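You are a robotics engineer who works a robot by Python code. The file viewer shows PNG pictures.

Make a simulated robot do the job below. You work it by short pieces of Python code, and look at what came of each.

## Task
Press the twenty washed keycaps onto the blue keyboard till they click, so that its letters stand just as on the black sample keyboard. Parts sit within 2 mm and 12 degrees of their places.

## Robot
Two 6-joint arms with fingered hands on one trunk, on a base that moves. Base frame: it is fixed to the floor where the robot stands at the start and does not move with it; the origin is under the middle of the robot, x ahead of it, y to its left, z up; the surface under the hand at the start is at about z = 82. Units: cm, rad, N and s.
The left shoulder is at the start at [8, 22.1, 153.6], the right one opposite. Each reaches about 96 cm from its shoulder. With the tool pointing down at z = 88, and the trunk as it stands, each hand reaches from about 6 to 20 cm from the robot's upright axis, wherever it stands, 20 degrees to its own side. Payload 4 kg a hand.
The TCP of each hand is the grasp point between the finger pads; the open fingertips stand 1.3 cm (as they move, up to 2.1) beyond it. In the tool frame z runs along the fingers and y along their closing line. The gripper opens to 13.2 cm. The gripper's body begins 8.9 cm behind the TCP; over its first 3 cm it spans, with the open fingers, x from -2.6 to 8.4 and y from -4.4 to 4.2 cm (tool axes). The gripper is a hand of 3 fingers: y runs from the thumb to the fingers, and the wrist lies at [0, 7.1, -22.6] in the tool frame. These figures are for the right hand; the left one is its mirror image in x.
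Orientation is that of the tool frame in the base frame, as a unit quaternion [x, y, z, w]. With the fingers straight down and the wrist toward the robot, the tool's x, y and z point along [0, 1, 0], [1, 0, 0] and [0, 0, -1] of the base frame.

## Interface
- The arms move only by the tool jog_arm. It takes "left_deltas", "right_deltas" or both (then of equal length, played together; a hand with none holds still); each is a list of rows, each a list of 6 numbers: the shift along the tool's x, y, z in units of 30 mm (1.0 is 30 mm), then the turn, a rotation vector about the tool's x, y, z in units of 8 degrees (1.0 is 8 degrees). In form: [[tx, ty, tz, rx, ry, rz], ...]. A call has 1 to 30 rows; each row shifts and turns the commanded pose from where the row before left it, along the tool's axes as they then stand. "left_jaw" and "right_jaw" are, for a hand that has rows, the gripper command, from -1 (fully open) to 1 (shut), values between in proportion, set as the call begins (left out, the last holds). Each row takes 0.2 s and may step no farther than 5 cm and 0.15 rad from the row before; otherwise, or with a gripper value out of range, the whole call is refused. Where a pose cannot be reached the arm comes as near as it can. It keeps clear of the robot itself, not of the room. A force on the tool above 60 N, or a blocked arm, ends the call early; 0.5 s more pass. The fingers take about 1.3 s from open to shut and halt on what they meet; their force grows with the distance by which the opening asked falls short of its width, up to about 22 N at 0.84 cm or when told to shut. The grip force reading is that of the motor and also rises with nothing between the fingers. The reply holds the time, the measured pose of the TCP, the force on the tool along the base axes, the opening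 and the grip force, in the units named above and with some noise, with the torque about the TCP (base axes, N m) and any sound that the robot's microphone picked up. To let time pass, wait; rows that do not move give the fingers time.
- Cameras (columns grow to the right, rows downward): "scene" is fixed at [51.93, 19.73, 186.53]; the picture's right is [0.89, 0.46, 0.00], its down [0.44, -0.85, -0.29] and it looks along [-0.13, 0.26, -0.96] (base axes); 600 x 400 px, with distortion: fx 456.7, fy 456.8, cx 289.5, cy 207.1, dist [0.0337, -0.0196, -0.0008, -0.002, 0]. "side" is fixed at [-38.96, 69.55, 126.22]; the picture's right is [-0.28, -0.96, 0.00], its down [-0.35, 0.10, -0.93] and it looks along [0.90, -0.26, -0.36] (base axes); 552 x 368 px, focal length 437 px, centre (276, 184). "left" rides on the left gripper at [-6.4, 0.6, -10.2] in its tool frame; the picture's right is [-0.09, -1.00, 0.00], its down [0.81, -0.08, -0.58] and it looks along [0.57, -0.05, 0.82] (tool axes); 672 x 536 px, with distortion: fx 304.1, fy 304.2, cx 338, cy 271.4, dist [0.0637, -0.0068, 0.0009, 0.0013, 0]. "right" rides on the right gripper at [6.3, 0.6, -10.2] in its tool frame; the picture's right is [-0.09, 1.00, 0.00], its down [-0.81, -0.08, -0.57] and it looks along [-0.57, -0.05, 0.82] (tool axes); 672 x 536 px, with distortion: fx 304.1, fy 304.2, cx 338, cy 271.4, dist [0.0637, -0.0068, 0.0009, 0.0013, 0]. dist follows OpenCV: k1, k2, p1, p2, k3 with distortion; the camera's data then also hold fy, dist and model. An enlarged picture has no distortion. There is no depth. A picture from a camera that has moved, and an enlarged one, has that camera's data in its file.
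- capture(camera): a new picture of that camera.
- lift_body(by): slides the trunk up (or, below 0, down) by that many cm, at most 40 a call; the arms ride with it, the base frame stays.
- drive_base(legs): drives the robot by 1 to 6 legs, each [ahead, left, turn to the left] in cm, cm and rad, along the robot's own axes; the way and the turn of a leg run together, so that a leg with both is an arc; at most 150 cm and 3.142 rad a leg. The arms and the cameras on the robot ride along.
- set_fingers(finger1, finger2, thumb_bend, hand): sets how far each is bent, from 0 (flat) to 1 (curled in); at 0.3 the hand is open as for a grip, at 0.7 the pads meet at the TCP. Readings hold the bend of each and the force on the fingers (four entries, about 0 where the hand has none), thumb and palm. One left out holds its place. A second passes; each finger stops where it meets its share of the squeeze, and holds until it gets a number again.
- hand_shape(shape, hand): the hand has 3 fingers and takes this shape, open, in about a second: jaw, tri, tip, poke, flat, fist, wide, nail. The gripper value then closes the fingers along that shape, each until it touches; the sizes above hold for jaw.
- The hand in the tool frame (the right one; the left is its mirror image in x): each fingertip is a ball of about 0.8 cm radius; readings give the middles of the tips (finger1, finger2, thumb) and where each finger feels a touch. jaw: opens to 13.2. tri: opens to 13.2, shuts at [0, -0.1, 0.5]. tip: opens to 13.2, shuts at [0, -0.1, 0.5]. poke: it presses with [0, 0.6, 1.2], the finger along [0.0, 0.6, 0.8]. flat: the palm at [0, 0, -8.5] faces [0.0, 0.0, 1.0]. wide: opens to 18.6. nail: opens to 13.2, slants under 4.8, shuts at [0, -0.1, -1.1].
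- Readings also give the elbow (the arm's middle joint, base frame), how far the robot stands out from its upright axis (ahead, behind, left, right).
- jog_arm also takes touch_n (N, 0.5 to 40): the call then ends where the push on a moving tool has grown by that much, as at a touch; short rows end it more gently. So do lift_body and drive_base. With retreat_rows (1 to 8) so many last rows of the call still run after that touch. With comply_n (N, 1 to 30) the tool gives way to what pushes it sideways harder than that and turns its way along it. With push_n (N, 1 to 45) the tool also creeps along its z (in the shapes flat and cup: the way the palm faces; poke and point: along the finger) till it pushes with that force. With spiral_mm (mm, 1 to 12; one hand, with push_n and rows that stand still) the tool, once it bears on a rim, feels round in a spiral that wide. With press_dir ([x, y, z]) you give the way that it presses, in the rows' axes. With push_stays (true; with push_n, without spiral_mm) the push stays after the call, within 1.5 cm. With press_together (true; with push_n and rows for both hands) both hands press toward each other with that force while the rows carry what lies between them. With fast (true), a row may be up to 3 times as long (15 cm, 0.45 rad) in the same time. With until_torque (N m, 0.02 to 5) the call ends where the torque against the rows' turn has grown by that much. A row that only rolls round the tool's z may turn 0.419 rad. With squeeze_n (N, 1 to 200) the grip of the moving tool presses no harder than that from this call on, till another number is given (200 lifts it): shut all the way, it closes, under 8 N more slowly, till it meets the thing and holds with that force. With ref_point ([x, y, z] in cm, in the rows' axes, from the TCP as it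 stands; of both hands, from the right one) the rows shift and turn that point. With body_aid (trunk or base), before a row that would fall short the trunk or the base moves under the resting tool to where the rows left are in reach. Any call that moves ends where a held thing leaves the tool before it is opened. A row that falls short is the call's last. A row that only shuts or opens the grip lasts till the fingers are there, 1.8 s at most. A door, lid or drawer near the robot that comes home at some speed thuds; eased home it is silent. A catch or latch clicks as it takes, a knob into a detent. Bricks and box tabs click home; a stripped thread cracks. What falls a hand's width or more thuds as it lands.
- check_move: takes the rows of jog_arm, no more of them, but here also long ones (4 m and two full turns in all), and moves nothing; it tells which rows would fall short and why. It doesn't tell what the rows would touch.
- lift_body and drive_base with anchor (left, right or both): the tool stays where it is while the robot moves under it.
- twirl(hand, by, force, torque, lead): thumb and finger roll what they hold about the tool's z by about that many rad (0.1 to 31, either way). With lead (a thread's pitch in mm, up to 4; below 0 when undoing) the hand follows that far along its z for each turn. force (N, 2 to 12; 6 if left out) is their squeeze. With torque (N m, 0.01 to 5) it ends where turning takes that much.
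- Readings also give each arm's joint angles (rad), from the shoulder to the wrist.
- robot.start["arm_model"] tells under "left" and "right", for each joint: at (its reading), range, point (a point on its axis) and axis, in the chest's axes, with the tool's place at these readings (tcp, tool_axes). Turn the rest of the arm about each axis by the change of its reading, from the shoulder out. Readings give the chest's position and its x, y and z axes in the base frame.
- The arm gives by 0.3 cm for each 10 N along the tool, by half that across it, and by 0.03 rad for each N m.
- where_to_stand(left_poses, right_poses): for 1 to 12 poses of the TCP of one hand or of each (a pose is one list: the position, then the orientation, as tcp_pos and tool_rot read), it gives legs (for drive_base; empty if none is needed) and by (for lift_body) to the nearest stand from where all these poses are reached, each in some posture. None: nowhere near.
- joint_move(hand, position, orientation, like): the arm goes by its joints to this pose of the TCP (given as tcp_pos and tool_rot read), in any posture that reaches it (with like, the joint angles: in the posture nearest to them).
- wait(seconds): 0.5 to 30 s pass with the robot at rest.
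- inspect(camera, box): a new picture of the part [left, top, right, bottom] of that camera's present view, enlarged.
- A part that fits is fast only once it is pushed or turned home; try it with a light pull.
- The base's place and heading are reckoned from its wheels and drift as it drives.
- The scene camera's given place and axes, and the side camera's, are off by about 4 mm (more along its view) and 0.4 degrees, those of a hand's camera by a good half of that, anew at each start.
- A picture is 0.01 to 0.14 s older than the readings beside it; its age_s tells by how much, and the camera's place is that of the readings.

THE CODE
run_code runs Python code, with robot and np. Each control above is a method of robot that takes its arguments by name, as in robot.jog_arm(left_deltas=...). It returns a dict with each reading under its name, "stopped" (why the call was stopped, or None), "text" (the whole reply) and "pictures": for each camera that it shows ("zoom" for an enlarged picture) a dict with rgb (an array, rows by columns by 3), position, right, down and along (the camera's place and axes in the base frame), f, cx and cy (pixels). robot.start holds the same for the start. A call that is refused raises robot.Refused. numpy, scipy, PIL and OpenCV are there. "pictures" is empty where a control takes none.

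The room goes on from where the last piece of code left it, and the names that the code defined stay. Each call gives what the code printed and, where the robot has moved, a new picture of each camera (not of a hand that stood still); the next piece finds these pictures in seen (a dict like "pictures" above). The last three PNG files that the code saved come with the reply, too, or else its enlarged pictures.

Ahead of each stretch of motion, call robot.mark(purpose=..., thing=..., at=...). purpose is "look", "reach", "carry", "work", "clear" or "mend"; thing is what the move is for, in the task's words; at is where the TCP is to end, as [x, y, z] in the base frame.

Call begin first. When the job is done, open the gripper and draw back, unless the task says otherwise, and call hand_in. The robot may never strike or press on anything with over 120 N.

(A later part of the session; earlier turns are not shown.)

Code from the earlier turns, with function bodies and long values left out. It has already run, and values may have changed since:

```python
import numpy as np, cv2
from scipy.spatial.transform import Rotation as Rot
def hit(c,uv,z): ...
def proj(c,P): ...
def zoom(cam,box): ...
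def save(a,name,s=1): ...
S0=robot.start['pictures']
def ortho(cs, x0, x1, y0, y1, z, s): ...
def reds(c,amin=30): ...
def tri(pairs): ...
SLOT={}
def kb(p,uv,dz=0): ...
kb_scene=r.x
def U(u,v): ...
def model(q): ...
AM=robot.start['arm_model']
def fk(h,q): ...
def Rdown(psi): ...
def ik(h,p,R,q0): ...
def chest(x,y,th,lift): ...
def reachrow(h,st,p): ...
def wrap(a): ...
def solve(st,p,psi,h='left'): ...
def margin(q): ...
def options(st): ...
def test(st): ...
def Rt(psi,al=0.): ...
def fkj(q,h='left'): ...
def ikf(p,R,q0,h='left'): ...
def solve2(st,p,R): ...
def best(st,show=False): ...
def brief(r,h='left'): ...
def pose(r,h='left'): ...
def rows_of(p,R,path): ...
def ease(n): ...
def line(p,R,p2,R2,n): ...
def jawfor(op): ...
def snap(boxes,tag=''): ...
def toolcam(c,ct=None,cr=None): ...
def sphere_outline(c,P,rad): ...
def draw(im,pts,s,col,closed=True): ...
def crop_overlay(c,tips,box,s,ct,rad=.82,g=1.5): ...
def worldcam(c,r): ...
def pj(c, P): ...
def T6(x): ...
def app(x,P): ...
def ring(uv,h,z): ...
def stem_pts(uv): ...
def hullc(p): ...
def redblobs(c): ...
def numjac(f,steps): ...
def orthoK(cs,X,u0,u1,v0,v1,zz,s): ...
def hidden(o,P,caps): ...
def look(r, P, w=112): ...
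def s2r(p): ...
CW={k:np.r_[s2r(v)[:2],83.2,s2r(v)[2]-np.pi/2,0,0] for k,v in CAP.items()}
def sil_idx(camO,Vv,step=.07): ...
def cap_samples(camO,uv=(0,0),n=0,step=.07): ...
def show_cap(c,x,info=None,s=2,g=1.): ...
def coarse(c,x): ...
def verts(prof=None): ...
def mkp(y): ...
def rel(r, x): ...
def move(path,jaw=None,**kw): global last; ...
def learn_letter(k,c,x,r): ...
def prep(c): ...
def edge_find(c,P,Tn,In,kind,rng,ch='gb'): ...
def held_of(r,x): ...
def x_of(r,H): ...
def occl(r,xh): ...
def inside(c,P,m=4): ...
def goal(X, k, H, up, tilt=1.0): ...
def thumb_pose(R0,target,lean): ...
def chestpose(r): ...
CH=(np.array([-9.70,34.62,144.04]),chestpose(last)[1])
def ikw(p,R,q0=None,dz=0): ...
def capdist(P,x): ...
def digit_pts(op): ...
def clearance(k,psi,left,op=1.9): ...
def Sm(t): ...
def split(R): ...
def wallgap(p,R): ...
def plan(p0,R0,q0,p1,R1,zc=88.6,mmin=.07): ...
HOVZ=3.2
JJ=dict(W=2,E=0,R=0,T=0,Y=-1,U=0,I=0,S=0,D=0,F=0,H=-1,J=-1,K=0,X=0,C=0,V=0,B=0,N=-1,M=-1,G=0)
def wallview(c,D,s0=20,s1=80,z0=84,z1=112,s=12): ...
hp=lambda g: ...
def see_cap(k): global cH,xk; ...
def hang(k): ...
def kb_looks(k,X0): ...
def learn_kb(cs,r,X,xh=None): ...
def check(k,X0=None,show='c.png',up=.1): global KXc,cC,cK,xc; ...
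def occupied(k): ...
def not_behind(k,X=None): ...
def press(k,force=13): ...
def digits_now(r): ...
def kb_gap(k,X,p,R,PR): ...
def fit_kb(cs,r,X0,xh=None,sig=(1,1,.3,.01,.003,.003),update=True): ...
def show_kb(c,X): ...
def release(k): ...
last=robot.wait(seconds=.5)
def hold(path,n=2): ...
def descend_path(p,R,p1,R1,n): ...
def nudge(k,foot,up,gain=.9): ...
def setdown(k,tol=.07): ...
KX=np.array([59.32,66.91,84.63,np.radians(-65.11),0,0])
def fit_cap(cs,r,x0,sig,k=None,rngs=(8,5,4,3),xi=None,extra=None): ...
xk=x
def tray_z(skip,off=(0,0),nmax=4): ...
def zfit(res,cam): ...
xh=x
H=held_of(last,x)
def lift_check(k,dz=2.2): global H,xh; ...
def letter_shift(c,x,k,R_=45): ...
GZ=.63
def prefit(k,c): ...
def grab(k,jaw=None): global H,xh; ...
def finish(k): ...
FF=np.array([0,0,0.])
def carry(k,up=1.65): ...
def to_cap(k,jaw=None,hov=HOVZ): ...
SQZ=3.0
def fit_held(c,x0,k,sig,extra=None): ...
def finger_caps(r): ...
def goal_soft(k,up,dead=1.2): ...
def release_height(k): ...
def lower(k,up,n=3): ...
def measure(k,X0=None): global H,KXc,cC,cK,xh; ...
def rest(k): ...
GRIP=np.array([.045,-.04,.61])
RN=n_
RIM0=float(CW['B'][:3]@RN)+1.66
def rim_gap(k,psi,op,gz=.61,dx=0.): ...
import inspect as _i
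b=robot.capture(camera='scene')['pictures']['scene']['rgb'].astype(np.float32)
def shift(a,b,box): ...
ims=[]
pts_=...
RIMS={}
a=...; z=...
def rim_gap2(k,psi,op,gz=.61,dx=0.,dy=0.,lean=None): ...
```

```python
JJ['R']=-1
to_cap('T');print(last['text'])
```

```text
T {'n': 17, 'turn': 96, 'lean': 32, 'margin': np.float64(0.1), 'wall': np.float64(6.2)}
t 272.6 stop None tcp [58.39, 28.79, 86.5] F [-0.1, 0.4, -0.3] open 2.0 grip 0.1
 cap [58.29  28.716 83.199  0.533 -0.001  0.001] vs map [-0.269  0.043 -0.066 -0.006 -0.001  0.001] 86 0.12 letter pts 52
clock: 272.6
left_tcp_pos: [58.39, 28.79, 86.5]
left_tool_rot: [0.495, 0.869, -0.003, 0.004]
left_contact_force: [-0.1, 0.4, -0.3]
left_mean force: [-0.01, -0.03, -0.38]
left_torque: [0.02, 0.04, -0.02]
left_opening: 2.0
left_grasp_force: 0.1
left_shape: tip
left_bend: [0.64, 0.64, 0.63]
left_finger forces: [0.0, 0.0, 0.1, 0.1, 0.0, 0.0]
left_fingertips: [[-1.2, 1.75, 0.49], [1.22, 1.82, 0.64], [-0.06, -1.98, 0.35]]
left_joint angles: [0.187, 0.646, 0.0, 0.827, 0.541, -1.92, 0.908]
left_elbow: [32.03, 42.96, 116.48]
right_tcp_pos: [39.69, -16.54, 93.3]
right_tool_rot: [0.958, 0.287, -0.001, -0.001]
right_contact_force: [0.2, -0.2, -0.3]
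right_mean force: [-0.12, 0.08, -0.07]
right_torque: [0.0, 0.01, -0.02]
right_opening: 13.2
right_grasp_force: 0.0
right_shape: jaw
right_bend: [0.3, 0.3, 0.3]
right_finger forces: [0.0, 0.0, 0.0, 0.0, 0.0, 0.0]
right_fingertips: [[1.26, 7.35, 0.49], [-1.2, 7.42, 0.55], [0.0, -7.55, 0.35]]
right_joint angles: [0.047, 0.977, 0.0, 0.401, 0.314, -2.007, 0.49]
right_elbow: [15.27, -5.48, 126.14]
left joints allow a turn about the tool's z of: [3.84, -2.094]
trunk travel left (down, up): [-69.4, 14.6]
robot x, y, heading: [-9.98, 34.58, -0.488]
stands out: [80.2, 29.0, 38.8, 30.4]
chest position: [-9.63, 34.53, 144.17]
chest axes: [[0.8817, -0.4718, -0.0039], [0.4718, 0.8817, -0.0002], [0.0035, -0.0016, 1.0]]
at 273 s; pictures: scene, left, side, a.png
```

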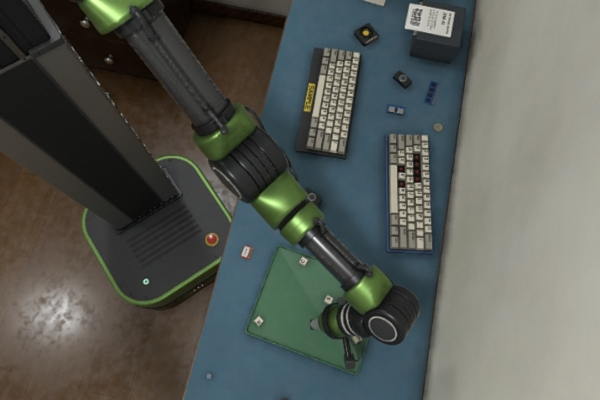

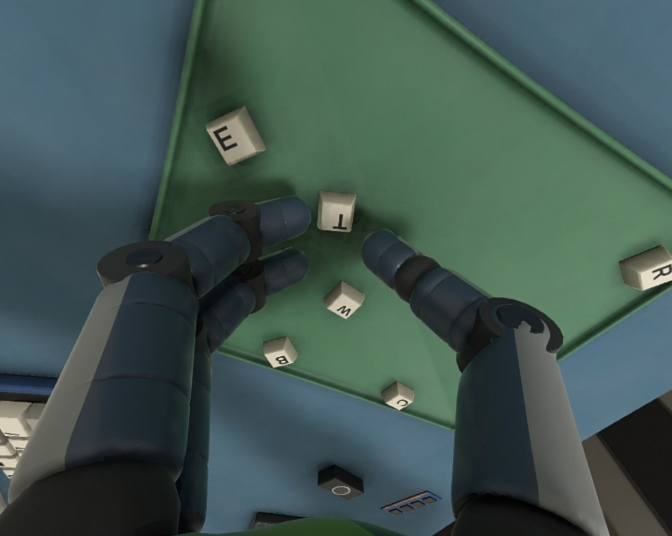

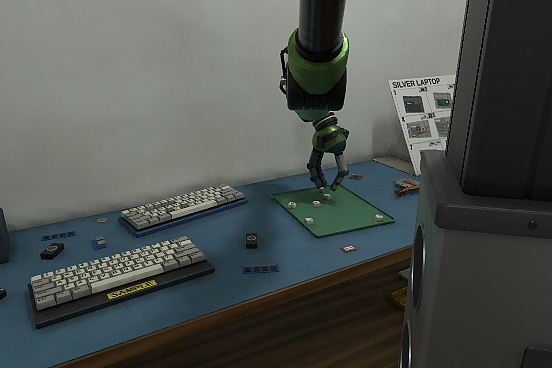

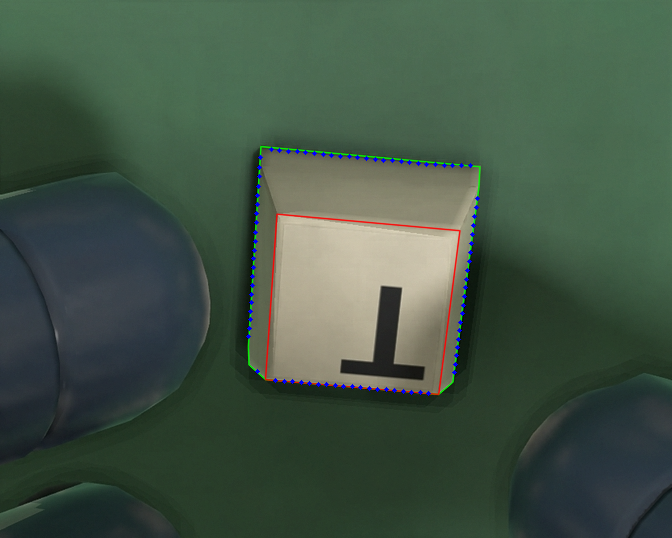

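```python
grab('T'); finish('T')
```

```text
t 274.2 stop None tcp [58.33, 28.75, 83.95] F [-0.2, 0.4, 1.4] open 2.01 grip 0.1
 around [ 0.066 -0.003  0.06 ] 114 0.14 0.015 [0.1, 0.9, 0.0, 0.1, 0.6, 0.0]
t 274.9 stop None tcp [58.33, 28.76, 83.94] F [-0.4, -0.7, 2.6] open 2.0 grip 0.0
 around [ 0.058 -0.     0.051]
t 275.8 stop None tcp [58.29, 28.71, 83.97] F [-2.3, -0.8, 6.2] open 0.35 grip 2.5
 gripped [ 0.05  -0.277  0.692] [-0.222 -0.716  1.185] 94 0.22 [1.6, 1.1, 0.0, 0.1, 7.3, 0.1] [[-0.82, 0.61, 0.88], [0.83, 0.67, 0.89], [0.06, -1.51, 1.41]]
T {'n': 17, 'turn': -95, 'lean': 30, 'margin': np.float64(0.08), 'wall': np.float64(2.7)}
t 280.5 stop None tcp [60.88, 67.78, 86.92] F [0.1, -0.3, 0.1] open 0.97 grip 3.2
 held [ 0.069 -0.167  0.671] [ 1.971 -1.011  2.301] 99 0.14 -0.009 | kb [59.288 66.896 84.62 ] [-65.038   0.03    0.008] {'used': ',25ADFGHJKMNOSVXZbcerw', 'med': 0.23}
 cap off slot (u,v,up) [0.201 0.007 1.625] ang [ 0.668 -0.048 -1.125]
 release height 0.88
t 281.7 stop None tcp [60.79, 68.18, 86.22] F [0.3, 0.1, 0.0] open 0.97 grip 3.3
 held [ 0.063 -0.166  0.66 ] [ 1.91  -0.881  2.285] 98 0.11 -0.006 | kb [59.293 67.064 84.649] [-65.054  -0.077  -0.022] {'used': '5ADFGHJKMNOSVXZbcew', 'med': 0.18}
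 cap off slot (u,v,up) [-0.046  0.009  0.908] ang [ 0.685 -0.094 -0.624]
   [1.9, 1.5, 0.0, 0.1, 3.3, 0.0]
t 283.9 stop None tcp [60.76, 67.98, 86.76] F [0.5, 0.3, 0.9] open 1.89 grip 0.2
 kb [59.336 66.856 84.592] [-65.045  -0.097  -0.028] {'used': '56ADFGHJKMNOSVXZbcew', 'med': 0.15}
 cap T top off (u,v,up) [0.016 0.031 0.084] ang [-1.041  0.268  2.84 ] 114 0.08 0.70000005
 learnt []
t 286.7 stop stopped in row 11 (left hand): the force on the tool changed by as much as was asked; the commanded pose now lies on the row's line, as far along as the tool got tcp [61.67, 66.52, 86.57] F [-2.7, 1.1, 5.4] open 1.99 grip 0.1
   >> ['heard: snap', "stopped in row 11 (left hand): the force on the tool changed by as much as was asked; the commanded pose now lies on the row's line, as far along as the tool got"]
 kb [59.346 66.939 84.673] [-65.226  -0.11    0.019] {'used': ',267DFGHJKLMNSUVXYbcerw', 'med': 0.17}
 cap T top off (u,v,up) [0.007 0.065 0.007] ang [-0.293  0.469  2.516] 32 0.03 0.051978152
 pressed T True [0.0, 0.1, 0.0, 0.0, 5.7, 0.1] [None, None, [-0.24, -2.05, 1.46]]
 learnt []
DONE T ['G', 'H', 'J', 'F', 'D', 'S', 'M', 'N', 'X', 'K', 'I', 'U', 'Y', 'V', 'T']
at 287 s; pictures: scene, left, side, b.png, c.png, d.png
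```

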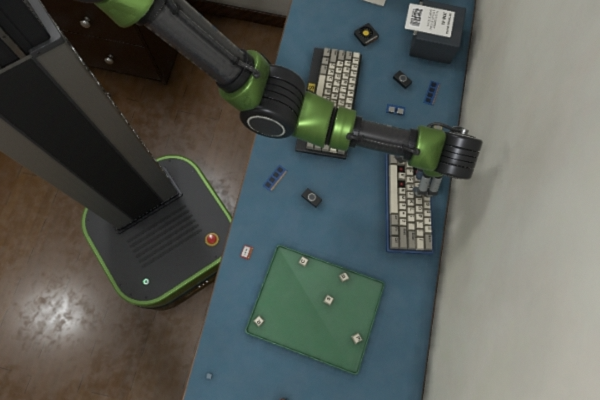

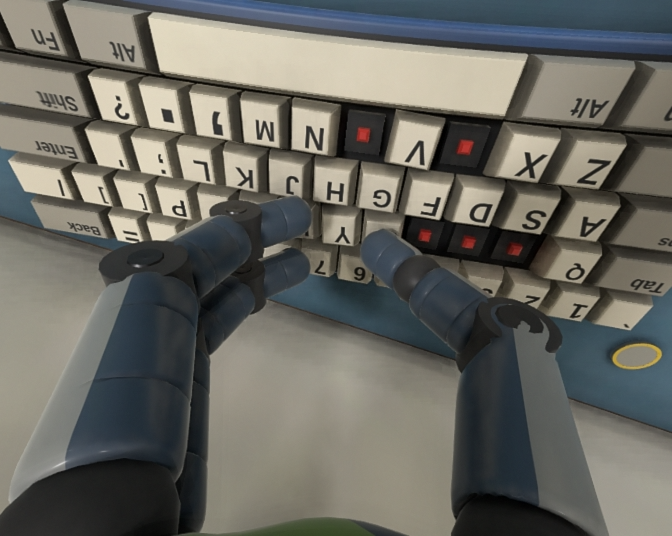

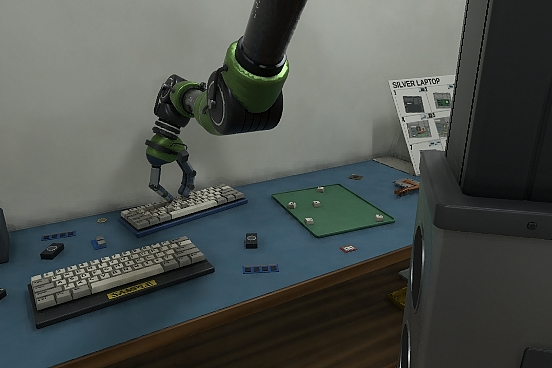

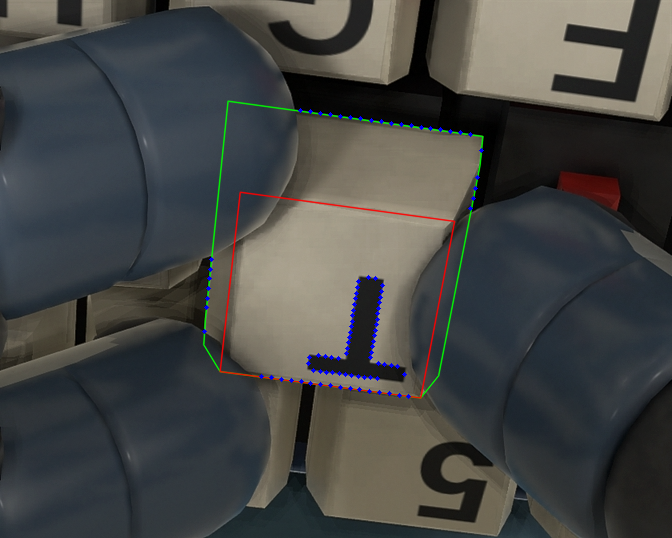

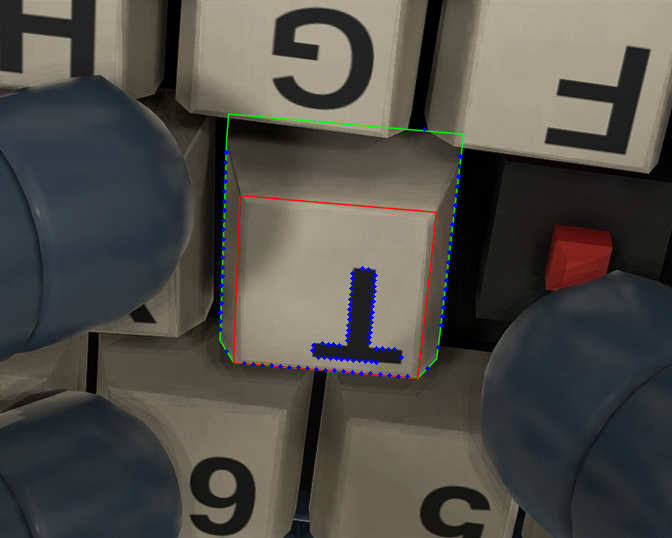

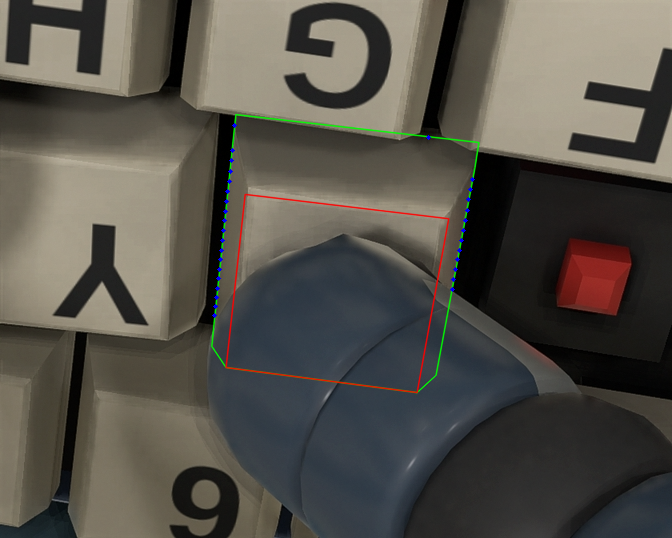

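```python
def grab(k,jaw=None,grip=None):
    global H,xh
    G_=GRIP if grip is None else np.array(grip)
    j=JJ[k];p,R=pose(last);R1=Rdown(xk[3]+j*np.pi/2);p1=xk[:3]-R1@(G_+FF)
    move(hold(descend_path(p,R,p1,R1,4),2),jaw=jaw,touch_n=4);assert last['stopped'] is None
    c=look(last,xk[:3]-[0,0,.4]);x,info=fit_cap([c],last,xk,[1,1,.15,.1,.005,.005],k);h=held_of(last,x);err=h[0]-G_
    print(' around',err,info['n'],round(info['med'],2),info['ch'],last['left_finger forces'],last.get('left_touch'));assert np.abs(err).max()<.35 and info['n']>50
    if max(last['left_finger forces'])>.45:
        assert err[2]<.1,'nails stand on something'
        err[2]=min(err[2],0)
    if abs(err[0])>.075 or abs(err[1])>.17 or err[2]>.06 or err[2]<-.08:
        p,R=pose(last);move(hold([(p+R@(err*[.85,.85,.9]),R)],2))
        c=look(last,x[:3]-[0,0,.4]);x,info=fit_cap([c],last,x,[1,1,.1,.1,.005,.005],k);print(' around',held_of(last,x)[0]-G_,last['left_finger forces'])
    h=held_of(last,x)
    move([pose(last)],jaw=1.0,squeeze_n=SQZ)
    x=x_of(last,h);c=look(last,x[:3]-[0,0,.4]);xh,info=fit_cap([c],last,x,[1,1,.02,.1,.02,.02],k);H=held_of(last,xh)
    print(' gripped',H[0],hang(k),info['n'],round(info['med'],2),last['left_finger forces'],last.get('left_touch'))
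    save(show_cap(c,xh,info,s=1,g=1.3),'a.png')
    ff=last['left_finger forces'];assert min(ff[0],ff[1])>.4 and ff[4]>1.2 and np.abs(hang(k)).max()<7 and H[0][2]<.73 and last['left_opening']>.7
to_cap('E'); grab('E'); finish('E')
```

```text
E {'n': 12, 'turn': -56, 'lean': 0, 'margin': np.float64(0.29), 'wall': np.float64(2.5)}
t 290.3 stop None tcp [63.99, 28.45, 86.28] F [0.5, -0.7, 0.3] open 1.87 grip 0.1
 cap [63.953 28.599 83.244 -2.131  0.001 -0.001] vs map [-0.007  0.117 -0.021 -0.007  0.001 -0.001] 86 0.08 letter pts 88
t 291.9 stop None tcp [63.85, 28.56, 83.89] F [-1.5, 0.5, 1.5] open 1.91 grip 0.0
 around [-0.004  0.091  0.013] 166 0.11 -0.011 [0.0, 0.0, 0.0, 0.0, 2.1, 0.0] [None, None, [0.45, -2.37, 1.06]]
t 293.0 stop None tcp [63.96, 28.66, 83.97] F [0.7, 1.4, 2.0] open 0.94 grip 3.2
 gripped [ 0.076 -0.132  0.605] [0.749 0.054 3.305] 124 0.13 [2.1, 1.5, 0.1, 0.1, 4.8, 0.0] [[-0.82, 0.66, 0.84], [0.68, 0.85, 0.79], [0.06, -0.73, 0.72]]
E {'n': 14, 'turn': 60, 'lean': 0, 'margin': np.float64(0.28), 'wall': np.float64(3.0)}
t 296.8 stop None tcp [59.18, 71.5, 86.91] F [0.1, 0.5, 0.6] open 0.74 grip 2.8
 held [ 0.06  -0.105  0.646] [ 0.261 -0.5    1.704] 126 0.15 -0.002 | kb [59.266 66.932 84.589] [-64.943   0.026   0.057] {'used': '3ADFGHSUVXYZbclalt', 'med': 0.19}
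 cap off slot (u,v,up) [0.076 0.025 1.668] ang [ 0.451 -2.797  1.496]
 release height 0.9
t 298.0 stop None tcp [59.31, 71.35, 86.22] F [-0.2, 0.8, -0.9] open 0.74 grip 3.1
 held [ 0.062 -0.105  0.652] [ 0.232 -0.406  1.719] 126 0.11 -0.003 | kb [59.463 66.858 84.631] [-65.003  -0.016   0.067] {'used': '3ADFGHSUVXZbclalt', 'med': 0.23}
 cap off slot (u,v,up) [ 0.08  -0.072  0.934] ang [ 0.368 -1.338  0.576]
   [1.2, 1.6, 0.0, 0.0, 2.9, 0.0]
t 298.8 stop None tcp [59.17, 71.4, 86.06] F [0.4, 0.5, 0.8] open 0.74 grip 3.4
 held [ 0.063 -0.105  0.653] [ 0.216 -0.386  1.686] 114 0.13 -0.003 | kb [59.291 66.83  84.533] [-65.015   0.005   0.058] {'used': '3ADFGHSUVXZbclalt', 'med': 0.17}
 cap off slot (u,v,up) [ 0.022 -0.01   0.87 ] ang [ 0.397 -1.374  0.621]
   [1.2, 1.9, 0.0, 0.0, 2.8, 0.1]
t 300.8 stop None tcp [59.16, 71.61, 86.74] F [-0.2, -0.2, -0.3] open 2.03 grip 0.0
 kb [59.27  67.029 84.615] [-65.015  -0.024   0.069] {'used': '34ADFGHNSUVXZbclalt', 'med': 0.19}
 cap E top off (u,v,up) [-0.031  0.022  0.112] ang [-0.658  0.028 -0.64 ] 152 0.09 0.69999987
 learnt []
t 303.6 stop stopped in row 11 (left hand): the force on the tool changed by as much as was asked; the commanded pose now lies on the row's line, as far along as the tool got tcp [60.12, 69.97, 86.52] F [-0.5, -2.4, 5.5] open 1.85 grip 0.1
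   >> ['heard: snap', "stopped in row 11 (left hand): the force on the tool changed by as much as was asked; the commanded pose now lies on the row's line, as far along as the tool got"]
 kb [59.379 66.884 84.585] [-65.159  -0.025   0.022] {'used': '45ADFGHNSVXZbclaltrw', 'med': 0.17}
 cap E top off (u,v,up) [ 0.002  0.035 -0.004] ang [-0.244  0.331 -0.657] 34 0.02 0.07440644
 pressed E True [0.1, 0.1, 0.0, 0.0, 5.2, 0.1] [None, None, [-0.32, -2.03, 1.52]]
 learnt ['Q']
DONE E ['G', 'H', 'J', 'F', 'D', 'S', 'M', 'N', 'X', 'K', 'I', 'U', 'Y', 'V', 'T', 'E']
at 304 s; pictures: scene, left, side, b.png, c.png, d.png
```

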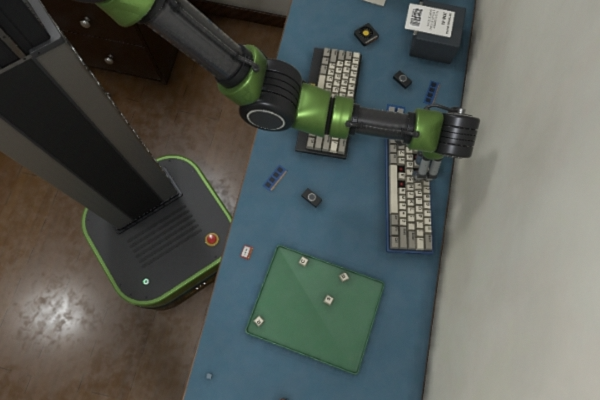

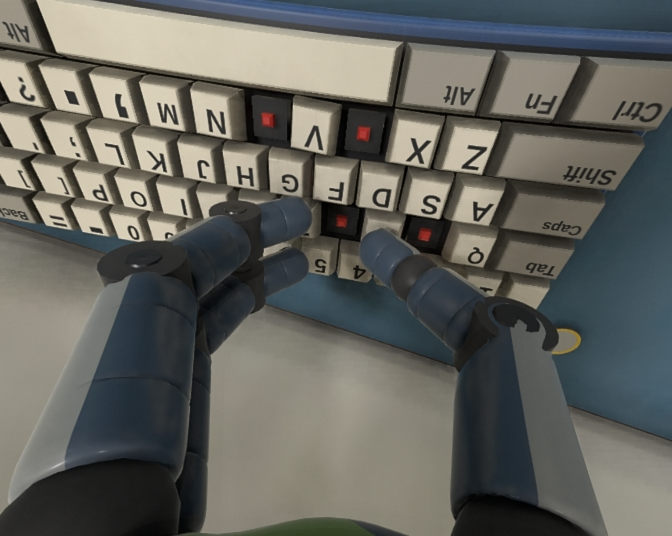

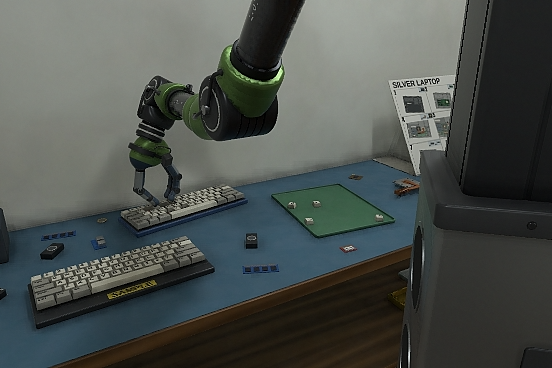

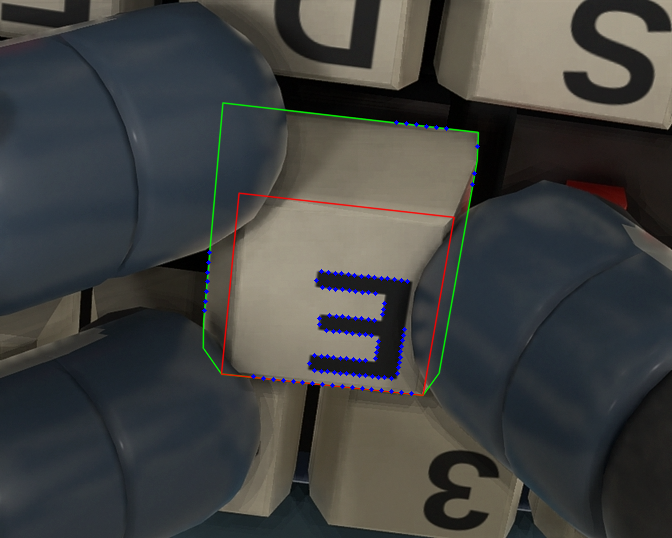

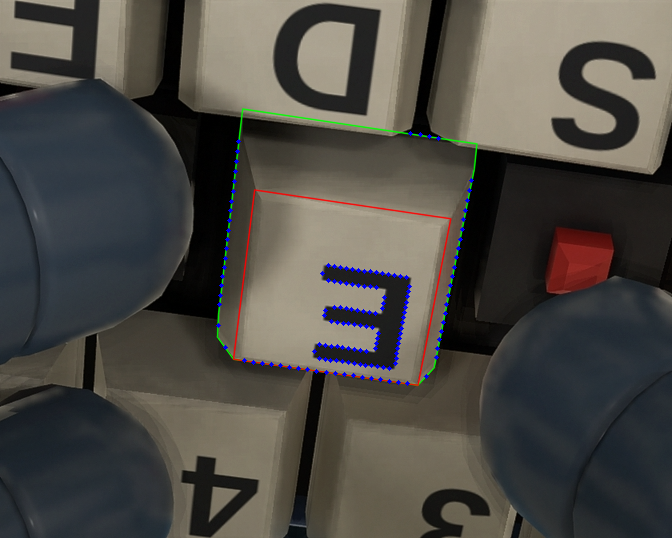

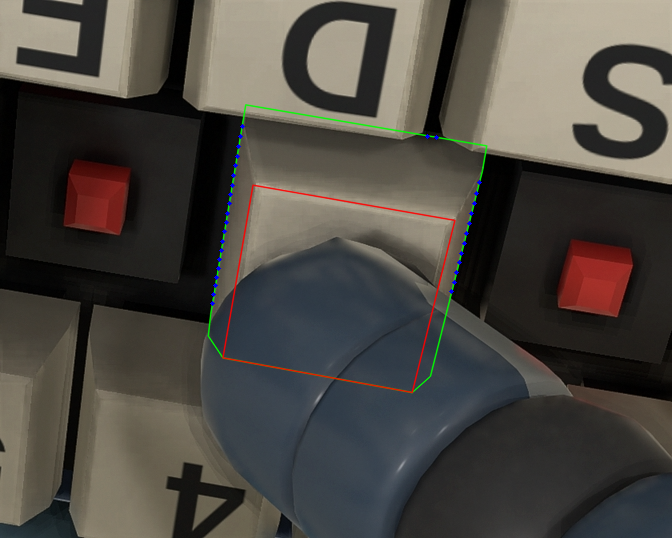

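```python
print([ (j['range']) for j in AM['left']['joints']] if isinstance(AM,dict) and 'left' in AM and 'joints' in AM['left'] else AM.keys())
for k,j in (('R',-1),('R',1),('B',-1),('C',-1),('W',0),('B',2),('C',2),('C',0)):
    top=app(KX,[*SLOT[k],0])[0]
    for dz in (0,3,6,9,12):
        out=[]
        for yaw in (0,3,6):
            q,m=ikw(top+[0,0,1.6],Rdown(KX[3]+j*np.pi/2+np.radians(yaw)),dz=dz);out.append(round(float(m),3))
        q0,m=ikw(top+[0,0,1.6],Rdown(KX[3]+j*np.pi/2),dz=dz)
        pp,Rp=thumb_pose(Rdown(KX[3]+j*np.pi/2),top,10);q2,m2=ikw(pp,Rp,dz=dz)
        qk,mk=ikw(CW[k][:3]+[0,0,.6],Rdown(CW[k][3]+j*np.pi/2),dz=dz);qh,mh=ikw(CW[k][:3]+[0,0,3.2],Rdown(CW[k][3]+j*np.pi/2),dz=dz)
        print(k,j,dz,'place',out,q0.round(2),'press',round(float(m2),3),'| pick',round(float(mk),2),'hover',round(float(mh),2),qk.round(2))
```

```text
dict_keys(['left', 'right'])
R -1 0 place [-0.032, 0.04, 0.111] [ 0.84  0.3   0.    1.36 -0.07 -0.97 -3.03] press -0.045 | pick 0.51 hover 0.45 [-0.03  0.16  0.    1.48  0.69 -1.5   1.77]
R -1 3 place [-0.024, 0.054, 0.13] [ 0.84  0.31  0.    1.26 -0.07 -0.88 -3.02] press -0.04 | pick 0.57 hover 0.51 [-0.03  0.17  0.    1.39  0.69 -1.43  1.71]
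R -1 6 place [-0.014, 0.07, 0.153] [ 0.84  0.32  0.    1.15 -0.08 -0.78 -3.01] press -0.034 | pick 0.65 hover 0.58 [-0.03  0.18  0.    1.28  0.7  -1.36  1.65]
R -1 9 place [-0.0, 0.092, 0.183] [ 0.84  0.35  0.    1.02 -0.09 -0.68 -3.  ] press -0.025 | pick 0.72 hover 0.66 [-0.03  0.21  0.    1.16  0.72 -1.29  1.59]
R -1 12 place [0.019, 0.124, 0.227] [ 0.84  0.39  0.    0.86 -0.11 -0.56 -2.98] press -0.013 | pick 0.76 hover 0.73 [-0.03  0.25  0.    1.01  0.74 -1.21  1.51]
R 1 0 place [-1.0, -1.0, -1.0] [ 0.86  0.88  0.    0.39  0.05 -1.96  0.07] press 0.116 | pick 0.11 hover 0.05 [-0.32  0.3   0.    1.3  -0.64 -1.9  -1.2 ]
R 1 3 place [-1.0, -1.0, -1.0] [ 0.86  0.93  0.    0.19  0.05 -1.82  0.06] press -1.0 | pick 0.19 hover 0.12 [-0.32  0.31  0.    1.2  -0.63 -1.82 -1.15]
R 1 6 place [-1.0, -1.0, -1.0] [ 0.86  0.93  0.    0.12  0.04 -1.75  0.06] press -1.0 | pick 0.27 hover 0.2 [-0.32  0.33  0.    1.07 -0.61 -1.74 -1.09]
R 1 9 place [-1.0, -1.0, -1.0] [ 0.86  0.9   0.    0.12  0.04 -1.71  0.06] press -1.0 | pick 0.36 hover 0.28 [-0.32  0.37  0.    0.93 -0.61 -1.65 -1.02]
R 1 12 place [-1.0, -1.0, -1.0] [ 0.86  0.58  0.    0.7   0.05 -1.89  0.07] press -1.0 | pick 0.47 hover 0.37 [-0.32  0.43  0.    0.73 -0.6  -1.54 -0.95]
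B -1 0 place [0.058, 0.128, 0.197] [ 0.76  0.21  0.    1.49 -0.13 -1.01 -2.94] press 0.035 | pick -0.11 hover -0.19 [ 0.22  0.55  0.    0.91 -0.25 -2.11 -0.39]
B -1 3 place [0.072, 0.147, 0.22] [ 0.76  0.21  0.    1.4  -0.14 -0.92 -2.93] press 0.044 | pick 0.01 hover -0.09 [ 0.22  0.58  0.    0.76 -0.23 -2.   -0.36]
B -1 6 place [0.089, 0.169, 0.247] [ 0.76  0.22  0.    1.3  -0.15 -0.83 -2.91] press 0.054 | pick 0.16 hover 0.02 [ 0.22  0.66  0.    0.52 -0.22 -1.85 -0.32]
B -1 9 place [0.11, 0.197, 0.281] [ 0.76  0.24  0.    1.18 -0.16 -0.74 -2.89] press 0.067 | pick -1.0 hover 0.19 [ 0.21  0.77  0.    0.52 -3.16 -4.09  2.98]
B -1 12 place [0.138, 0.234, 0.327] [ 0.76  0.27  0.    1.05 -0.18 -0.64 -2.86] press 0.084 | pick -1.0 hover -1.0 [ 0.22  0.76  0.    0.17 -0.2  -1.6  -0.27]
C -1 0 place [-0.039, 0.032, 0.102] [ 0.84  0.2   0.    1.51 -0.06 -1.01 -3.04] press -0.051 | pick -0.28 hover -0.36 [ 0.22  0.25  0.    1.36  0.2  -2.29  0.3 ]
C -1 3 place [-0.031, 0.044, 0.119] [ 0.84  0.2   0.    1.42 -0.07 -0.92 -3.03] press -0.046 | pick -0.19 hover -0.27 [ 0.22  0.26  0.    1.26  0.18 -2.2   0.28]
C -1 6 place [-0.023, 0.059, 0.139] [ 0.84  0.21  0.    1.32 -0.07 -0.83 -3.02] press -0.041 | pick -0.1 hover -0.18 [ 0.22  0.28  0.    1.14  0.17 -2.1   0.26]
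C -1 9 place [-0.012, 0.077, 0.164] [ 0.84  0.23  0.    1.2  -0.08 -0.73 -3.01] press -0.035 | pick 0.01 hover -0.08 [ 0.22  0.31  0.    1.    0.16 -2.    0.24]
C -1 12 place [0.003, 0.101, 0.197] [ 0.84  0.26  0.    1.07 -0.09 -0.63 -3.  ] press -0.026 | pick 0.13 hover 0.02 [ 0.22  0.37  0.    0.83  0.16 -1.88  0.22]
W 0 0 place [0.38, 0.355, 0.33] [ 0.79  0.54  0.    0.99 -0.69 -1.63 -1.44] press 0.418 | pick -0.09 hover -0.18 [ 0.18  0.59  0.    0.83  0.21 -2.09  0.33]
W 0 3 place [0.462, 0.439, 0.416] [ 0.79  0.57  0.    0.85 -0.69 -1.54 -1.37] press 0.509 | pick 0.04 hover -0.07 [ 0.18  0.64  0.    0.65  0.2  -1.97  0.3 ]
W 0 6 place [0.431, 0.393, 0.353] [ 0.79  0.61  0.    0.68 -0.69 -1.45 -1.29] press 0.454 | pick -0.04 hover 0.06 [ 0.18  0.82  0.    0.21  0.19 -1.71  0.24]
W 0 9 place [0.096, -1.0, -1.0] [ 0.79  0.74  0.    0.35 -0.72 -1.29 -1.15] press 0.162 | pick -1.0 hover -1.0 [ 0.18  0.78  0.    0.22  0.18 -1.68  0.24]
W 0 12 place [-1.0, -1.0, -1.0] [ 0.79  0.59  0.    0.6  -0.67 -1.35 -1.24] press -1.0 | pick -1.0 hover -1.0 [ 0.18  0.8   0.    0.12  0.17 -1.59  0.22]
B 2 0 place [0.409, 0.439, 0.468] [ 0.91  0.4   0.    1.22  0.7  -1.6   1.61] press 0.425 | pick 0.56 hover 0.5 [ 0.13  0.26  0.    1.36 -0.68 -1.45 -1.79]
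B 2 3 place [0.481, 0.51, 0.539] [ 0.91  0.41  0.    1.12  0.7  -1.53  1.55] press 0.506 | pick 0.63 hover 0.57 [ 0.13  0.27  0.    1.26 -0.69 -1.38 -1.73]
B 2 6 place [0.558, 0.586, 0.615] [ 0.91  0.43  0.    0.99  0.71 -1.45  1.49] press 0.594 | pick 0.71 hover 0.64 [ 0.13  0.28  0.    1.14 -0.7  -1.3  -1.66]
B 2 9 place [0.589, 0.614, 0.638] [ 0.91  0.47  0.    0.84  0.72 -1.36  1.41] press 0.584 | pick 0.75 hover 0.72 [ 0.13  0.32  0.    1.   -0.72 -1.22 -1.59]
B 2 12 place [0.376, 0.412, 0.444] [ 0.91  0.54  0.    0.63  0.74 -1.25  1.31] press 0.368 | pick 0.58 hover 0.73 [ 0.13  0.37  0.    0.83 -0.76 -1.13 -1.5 ]
C 2 0 place [0.364, 0.393, 0.422] [ 0.99  0.4   0.    1.22  0.7  -1.64  1.55] press 0.388 | pick 0.1 hover 0.04 [ 0.03  0.13  0.    1.53 -0.67 -1.91 -1.29]
C 2 3 place [0.435, 0.464, 0.493] [ 0.99  0.41  0.    1.11  0.7  -1.57  1.49] press 0.468 | pick 0.17 hover 0.11 [ 0.03  0.13  0.    1.43 -0.65 -1.83 -1.23]
C 2 6 place [0.513, 0.541, 0.569] [ 0.99  0.43  0.    0.99  0.7  -1.49  1.43] press 0.556 | pick 0.25 hover 0.18 [ 0.03  0.15  0.    1.32 -0.64 -1.76 -1.17]
C 2 9 place [0.583, 0.608, 0.632] [ 0.98  0.47  0.    0.83  0.71 -1.41  1.35] press 0.588 | pick 0.32 hover 0.26 [ 0.03  0.17  0.    1.2  -0.63 -1.68 -1.12]
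C 2 12 place [0.367, 0.403, 0.436] [ 0.98  0.54  0.    0.62  0.73 -1.3   1.26] press 0.375 | pick 0.41 hover 0.33 [ 0.02  0.21  0.    1.06 -0.62 -1.6  -1.06]
C 0 0 place [0.282, 0.255, 0.229] [ 0.72  0.43  0.    1.16 -0.69 -1.72 -1.43] press 0.323 | pick 0.42 hover 0.36 [ 0.36  0.03  0.    1.64  0.7  -1.59  1.71]
C 0 3 place [0.356, 0.33, 0.305] [ 0.72  0.45  0.    1.06 -0.68 -1.65 -1.37] press 0.406 | pick 0.49 hover 0.43 [ 0.36  0.03  0.    1.55  0.7  -1.52  1.65]
C 0 6 place [0.438, 0.414, 0.391] [ 0.72  0.47  0.    0.92 -0.68 -1.57 -1.3 ] press 0.496 | pick 0.55 hover 0.49 [ 0.36  0.04  0.    1.45  0.7  -1.45  1.59]
C 0 9 place [0.505, 0.476, 0.445] [ 0.72  0.52  0.    0.76 -0.68 -1.47 -1.22] press 0.536 | pick 0.63 hover 0.56 [ 0.36  0.06  0.    1.34  0.71 -1.38  1.53]
C 0 12 place [0.241, 0.179, 0.096] [ 0.72  0.61  0.    0.49 -0.7  -1.34 -1.11] press 0.295 | pick 0.7 hover 0.63 [ 0.36  0.09  0.    1.21  0.73 -1.31  1.47]
at 304 s; pictures: none, as the robot has not moved
```

```python
print(AM['left'] if len(str(AM['left']))<2500 else str(AM['left'])[:2500])
OFFR={}
def goal(X,k,H,up,tilt=1.):
    t,Rk=T6(np.r_[X[:4],0,0]);Rh=H[1]
    Rtool=Rk@Rot.from_rotvec(np.radians(OFFR.get(k,[0,0,0]))).as_matrix()@Rh.T
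    foot=app(X,[*SLOT[k],0])[0]+[0,0,up-.8]
    return foot-Rtool@(H[0]+Rh@[0,0,-.8]),Rtool
top=app(KX,[*SLOT['R'],0])[0];Rk=T6(np.r_[KX[:4],0,0])[1];R0=Rdown(KX[3]-np.pi/2)
for w in ([0,0,0],[2,0,0],[0,2,0],[0,-2,0],[0,0,2],[0,0,3],[0,1.5,2],[0,-1.5,2]):
    Rw=Rk@Rot.from_rotvec(np.radians(w)).as_matrix()@Rk.T@R0
    print(w,round(float(ikw(top+[0,0,1.6],Rw,dz=5)[1]),3))
print(CH)
# dry plan at the raised trunk
CH0=(CH[0].copy(),CH[1].copy());CH=(CH0[0]+[0,0,5],CH0[1])
p,R=pose(last);k='R';R1=Rdown(CW[k][3]-np.pi/2)
path,inf=plan(p+[0,0,5],R,last['left_joint angles'],CW[k][:3]+[0,0,3.2],R1);print(inf)
p0=CW[k][:3]+[0,0,.6];q0,_=ikw(p0,R1)
path,inf=plan(p0,R1,q0,top+[0,0,2.3],Rdown(KX[3]-np.pi/2+.05),zc=88.8);print(inf)
CH=CH0
```

```text
{'at': [1.13481, 0.54699, 0.0, 1.18805, -0.68487, -1.97344, -1.3343], 'range': [[-1.8675, 1.8675], [-1.15192, 2.16421], [0.0, 0.0], [0.03491, 2.56563], [-2.86234, 2.86234], [-2.00713, 2.00713], [-3.00197, 3.00197]], 'point': [[7.56, 21.71, 10.44], [7.59, 21.74, 0.08], [10.08, 27.06, -9.51], [17.27, 42.42, -29.9], [22.1, 52.78, -31.82], [31.78, 73.57, -27.94], [27.3, 73.58, -33.32]], 'axis': [[-0.0027, -0.0022, 1.0], [0.9064, -0.4223, 0.0015], [0.0, 0.0, 0.0], [0.9064, -0.4223, 0.0015], [-0.4162, -0.8939, -0.1666], [0.7474, -0.232, -0.6225], [0.6395, -0.0026, 0.7688]], 'slides': [False, False, False, False, False, False, False], 'tcp': [24.81, 73.64, -50.53], 'tool_axes': [[-0.0001, 1.0, 0.0035], [1.0, 0.0001, 0.0043], [0.0043, 0.0035, -1.0]]}
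[0, 0, 0] -0.017
[2, 0, 0] -0.011
[0, 2, 0] 0.007
[0, -2, 0] -0.042
[0, 0, 2] 0.037
[0, 0, 3] 0.064
[0, 1.5, 2] 0.055
[0, -1.5, 2] 0.019
(array([ -9.7 ,  34.62, 144.04]), array([[ 0.881,  0.472,  0.003],
       [-0.472,  0.881, -0.001],
       [-0.003, -0.   ,  1.   ]]))
{'n': 22, 'turn': 137, 'lean': 30, 'margin': np.float64(0.09), 'wall': np.float64(3.6)}
{'n': 31, 'turn': -224, 'lean': 27, 'margin': np.float64(0.06), 'wall': np.float64(3.2)}
at 304 s; pictures: none, as the robot has not moved
```

```python
exec(_i.getsource(plan).replace('mmin=.07):','mmin=.07,astep=.145):').replace('an/.145','an/astep'))
def to_cap(k,jaw=None,hov=HOVZ,lean=0):
    j=JJ[k];p,R=pose(last);R1=Rdown(CW[k][3]+j*np.pi/2)@Rot.from_rotvec([-np.radians(lean),0,0]).as_matrix();p1=CW[k][:3]+[0,0,hov]
    path,inf=plan(p,R,last['left_joint angles'],p1,R1);print(k,inf)
    assert inf['wall']>.6 and len(path)<=30
    t=robot.check_move(left_deltas=rows_of(p,R,path))['text'];assert t.startswith('every row'),t
    robot.mark(purpose='reach',thing='keycap '+k,at=(CW[k][:3]+[0,0,GZ]).round(2).tolist())
    move(hold(path,2),jaw=jaw);assert last['stopped'] is None
    info=see_cap(k);assert info['med']<.3 and info['n']>50;return info
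def trunk(dz,k):
    global last,CH
    robot.mark(purpose='reach',thing='keycap '+k,at=(CW[k][:3]+[0,0,GZ]).round(2).tolist())
    last=robot.lift_body(by=dz);brief(last);CH=(CH[0]+[0,0,dz],CH[1]);print(last['chest position'],CH[0],last['trunk travel left (down, up)'],last['right_tcp_pos'])
    assert last['stopped'] is None
trunk(5,'R');to_cap('R')
```

```text
t 304.9 stop None tcp [60.07, 69.99, 91.38] F [0.0, 0.9, -0.1] open 1.99 grip 0.1
[-9.5, 34.66, 149.15] [ -9.7   34.62 149.04] [-74.4, 9.6] [39.72, -16.44, 98.34]
R {'n': 22, 'turn': 137, 'lean': 30, 'margin': np.float64(0.09), 'wall': np.float64(3.7)}
t 310.2 stop None tcp [43.19, 21.7, 86.51] F [0.7, -0.7, 0.9] open 1.99 grip 0.0
 cap [43.027 21.713 83.253 -3.467  0.     0.   ] vs map [-0.315  0.046 -0.012 -0.002  0.     0.   ] 86 0.04 letter pts 83
at 310 s; pictures: scene, right, left, side, a.png
```

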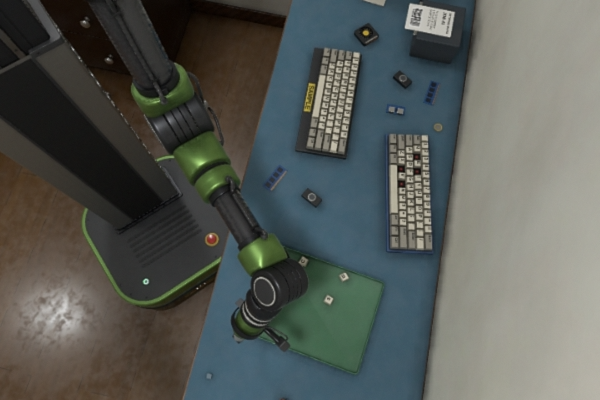

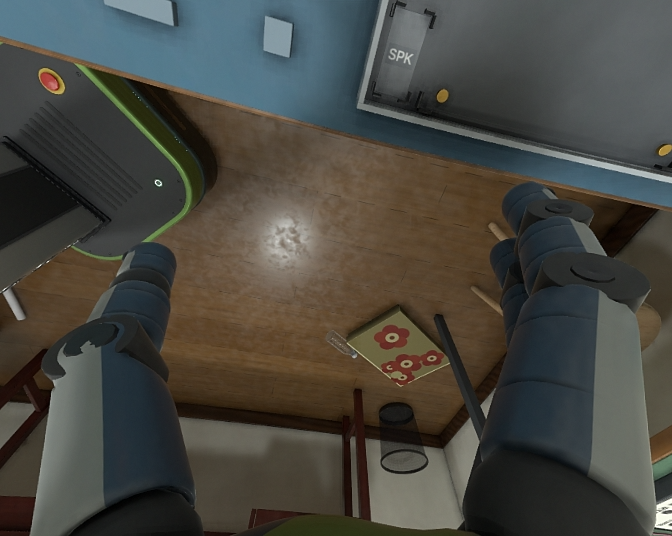

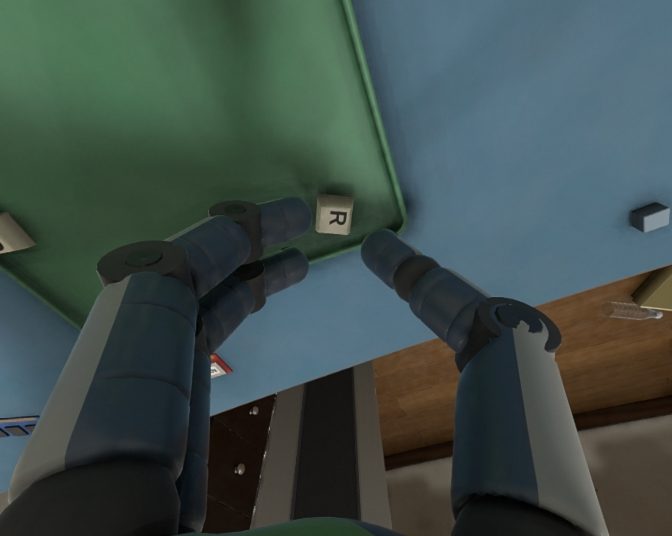

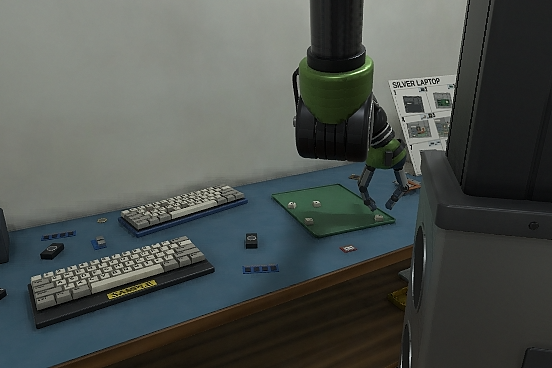

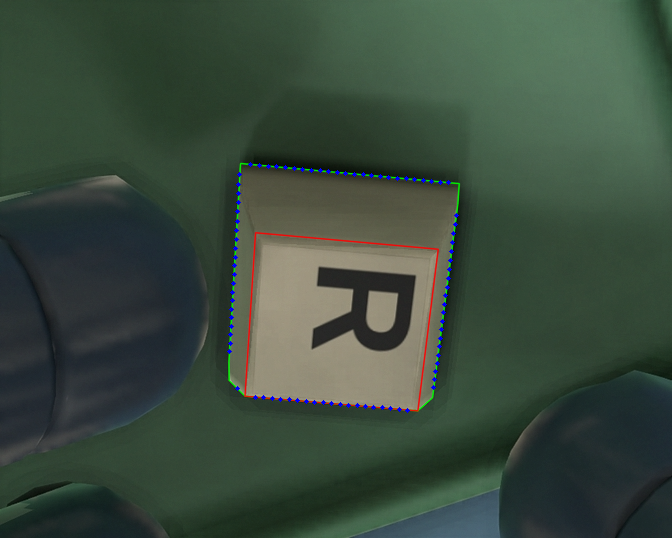

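```python
grab('R',jaw=jawfor(1.65))
print(last['left_joint angles'])
top=app(KX,[*SLOT['R'],0])[0]
for w in ([0,0,0],[0,1,1],[0,1,2],[0,1,3],[0,1.5,3.5]):
    OFFR['R']=w;Hp=(H[0]+[0,0,.04],Rot.from_rotvec(np.radians([2.2,-.7,0])).as_matrix()@H[1]);print(w,ikw(*goal(KX,'R',Hp,1.0))[1])
```

```text
t 312.1 stop None tcp [43.25, 21.77, 83.8] F [0.1, -0.6, 0.3] open 1.55 grip 0.1
 around [ 0.08  -0.025  0.001] 144 0.1 -0.0 [0.0, 1.3, 0.0, 0.0, 0.1, 0.0] [None, [1.2, 1.45, 1.44], None]
t 312.8 stop None tcp [43.23, 21.78, 83.77] F [-0.6, -0.6, 0.9] open 1.73 grip 0.1
 around [ 0.054 -0.024 -0.025] [0.0, 0.1, 0.0, 0.0, 0.9, 0.0]
t 313.7 stop None tcp [43.21, 21.78, 83.76] F [0.6, -0.6, 0.9] open 1.19 grip 3.1
 gripped [ 0.095 -0.065  0.572] [ 1.295 -0.236 -0.449] 116 0.09 [1.1, 1.3, 0.0, 0.1, 2.8, 0.0] [[-0.75, 0.75, 0.7], [0.79, 0.85, 0.67], [0.09, -0.69, 0.64]]
[-0.035, 0.162, 0.0, 1.339, 0.695, -1.386, 1.677]
[0, 0, 0] -0.050839710729518206
[0, 1, 1] -0.01311697008511814
[0, 1, 2] 0.01216439913244205
[0, 1, 3] 0.03738625610001467
[0, 1.5, 3.5] 0.056018723648541435
at 314 s; pictures: scene, left, side, a.png
```

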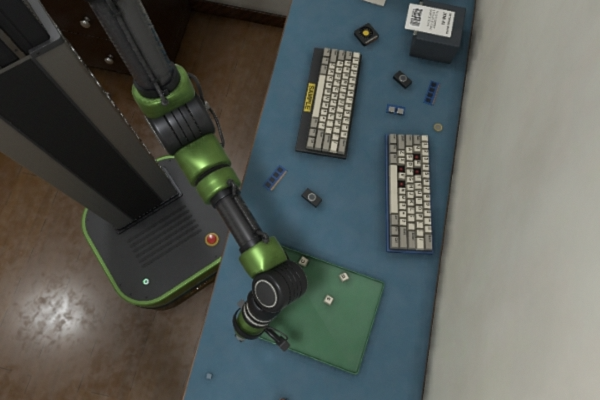

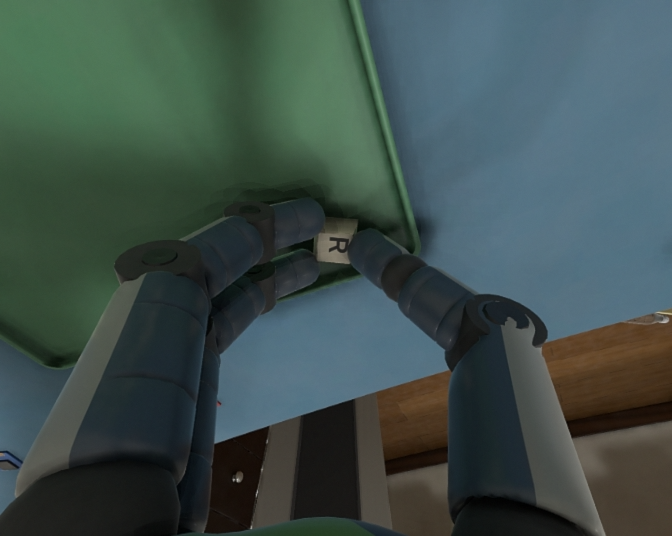

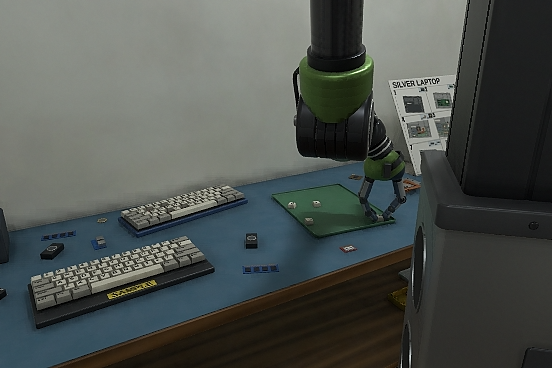

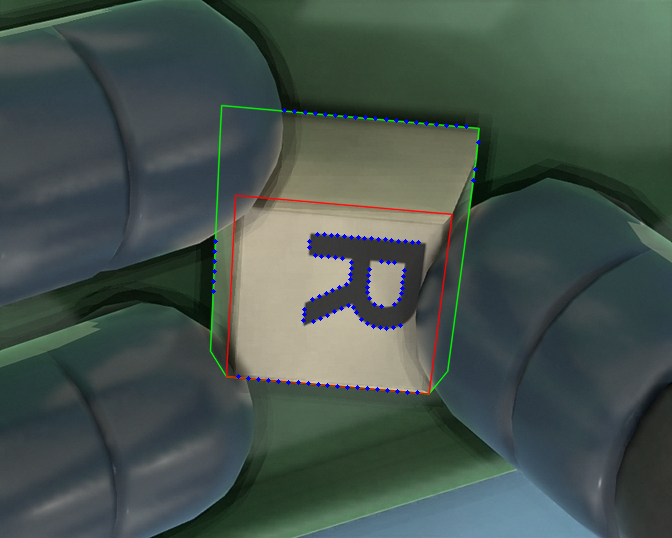

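```python
OFFR['R']=[0,1.5,3.5]
lift_check('R',2.4)
for w in ([0,0,0],[0,1,1],[0,1,2],[0,1,3],[0,1.5,3.5],[0,1.5,4]):
    OFFR['R']=w;print(w,ikw(*goal(KX,'R',H,1.0))[1],ikw(*goal(KX,'R',H,1.65))[1])
```

```text
t 314.8 stop None tcp [43.1, 21.75, 86.24] F [0.2, -0.1, -0.4] open 1.19 grip 2.6
 lifted [0.081 0.011 0.574] [ 3.544 -0.323 -1.058] 124 0.09 0.002 [1.0, 1.1, 0.0, 0.1, 2.2, 0.0] [[-0.7, 0.87, 0.65], [0.78, 0.83, 0.75], [0.03, -0.67, 0.69]]
[0, 0, 0] -0.059508208127526 -0.060642900796787025
[0, 1, 1] -0.02177326376672717 -0.02397886603056909
[0, 1, 2] 0.0034790698207052273 0.000873736696011651
[0, 1, 3] 0.028668828205063335 0.02566745602574816
[0, 1.5, 3.5] 0.047304305305882366 0.04378081774543707
[0, 1.5, 4] 0.059830215711941026 0.056112707173185505
at 315 s; pictures: scene, left, side, b.png
```

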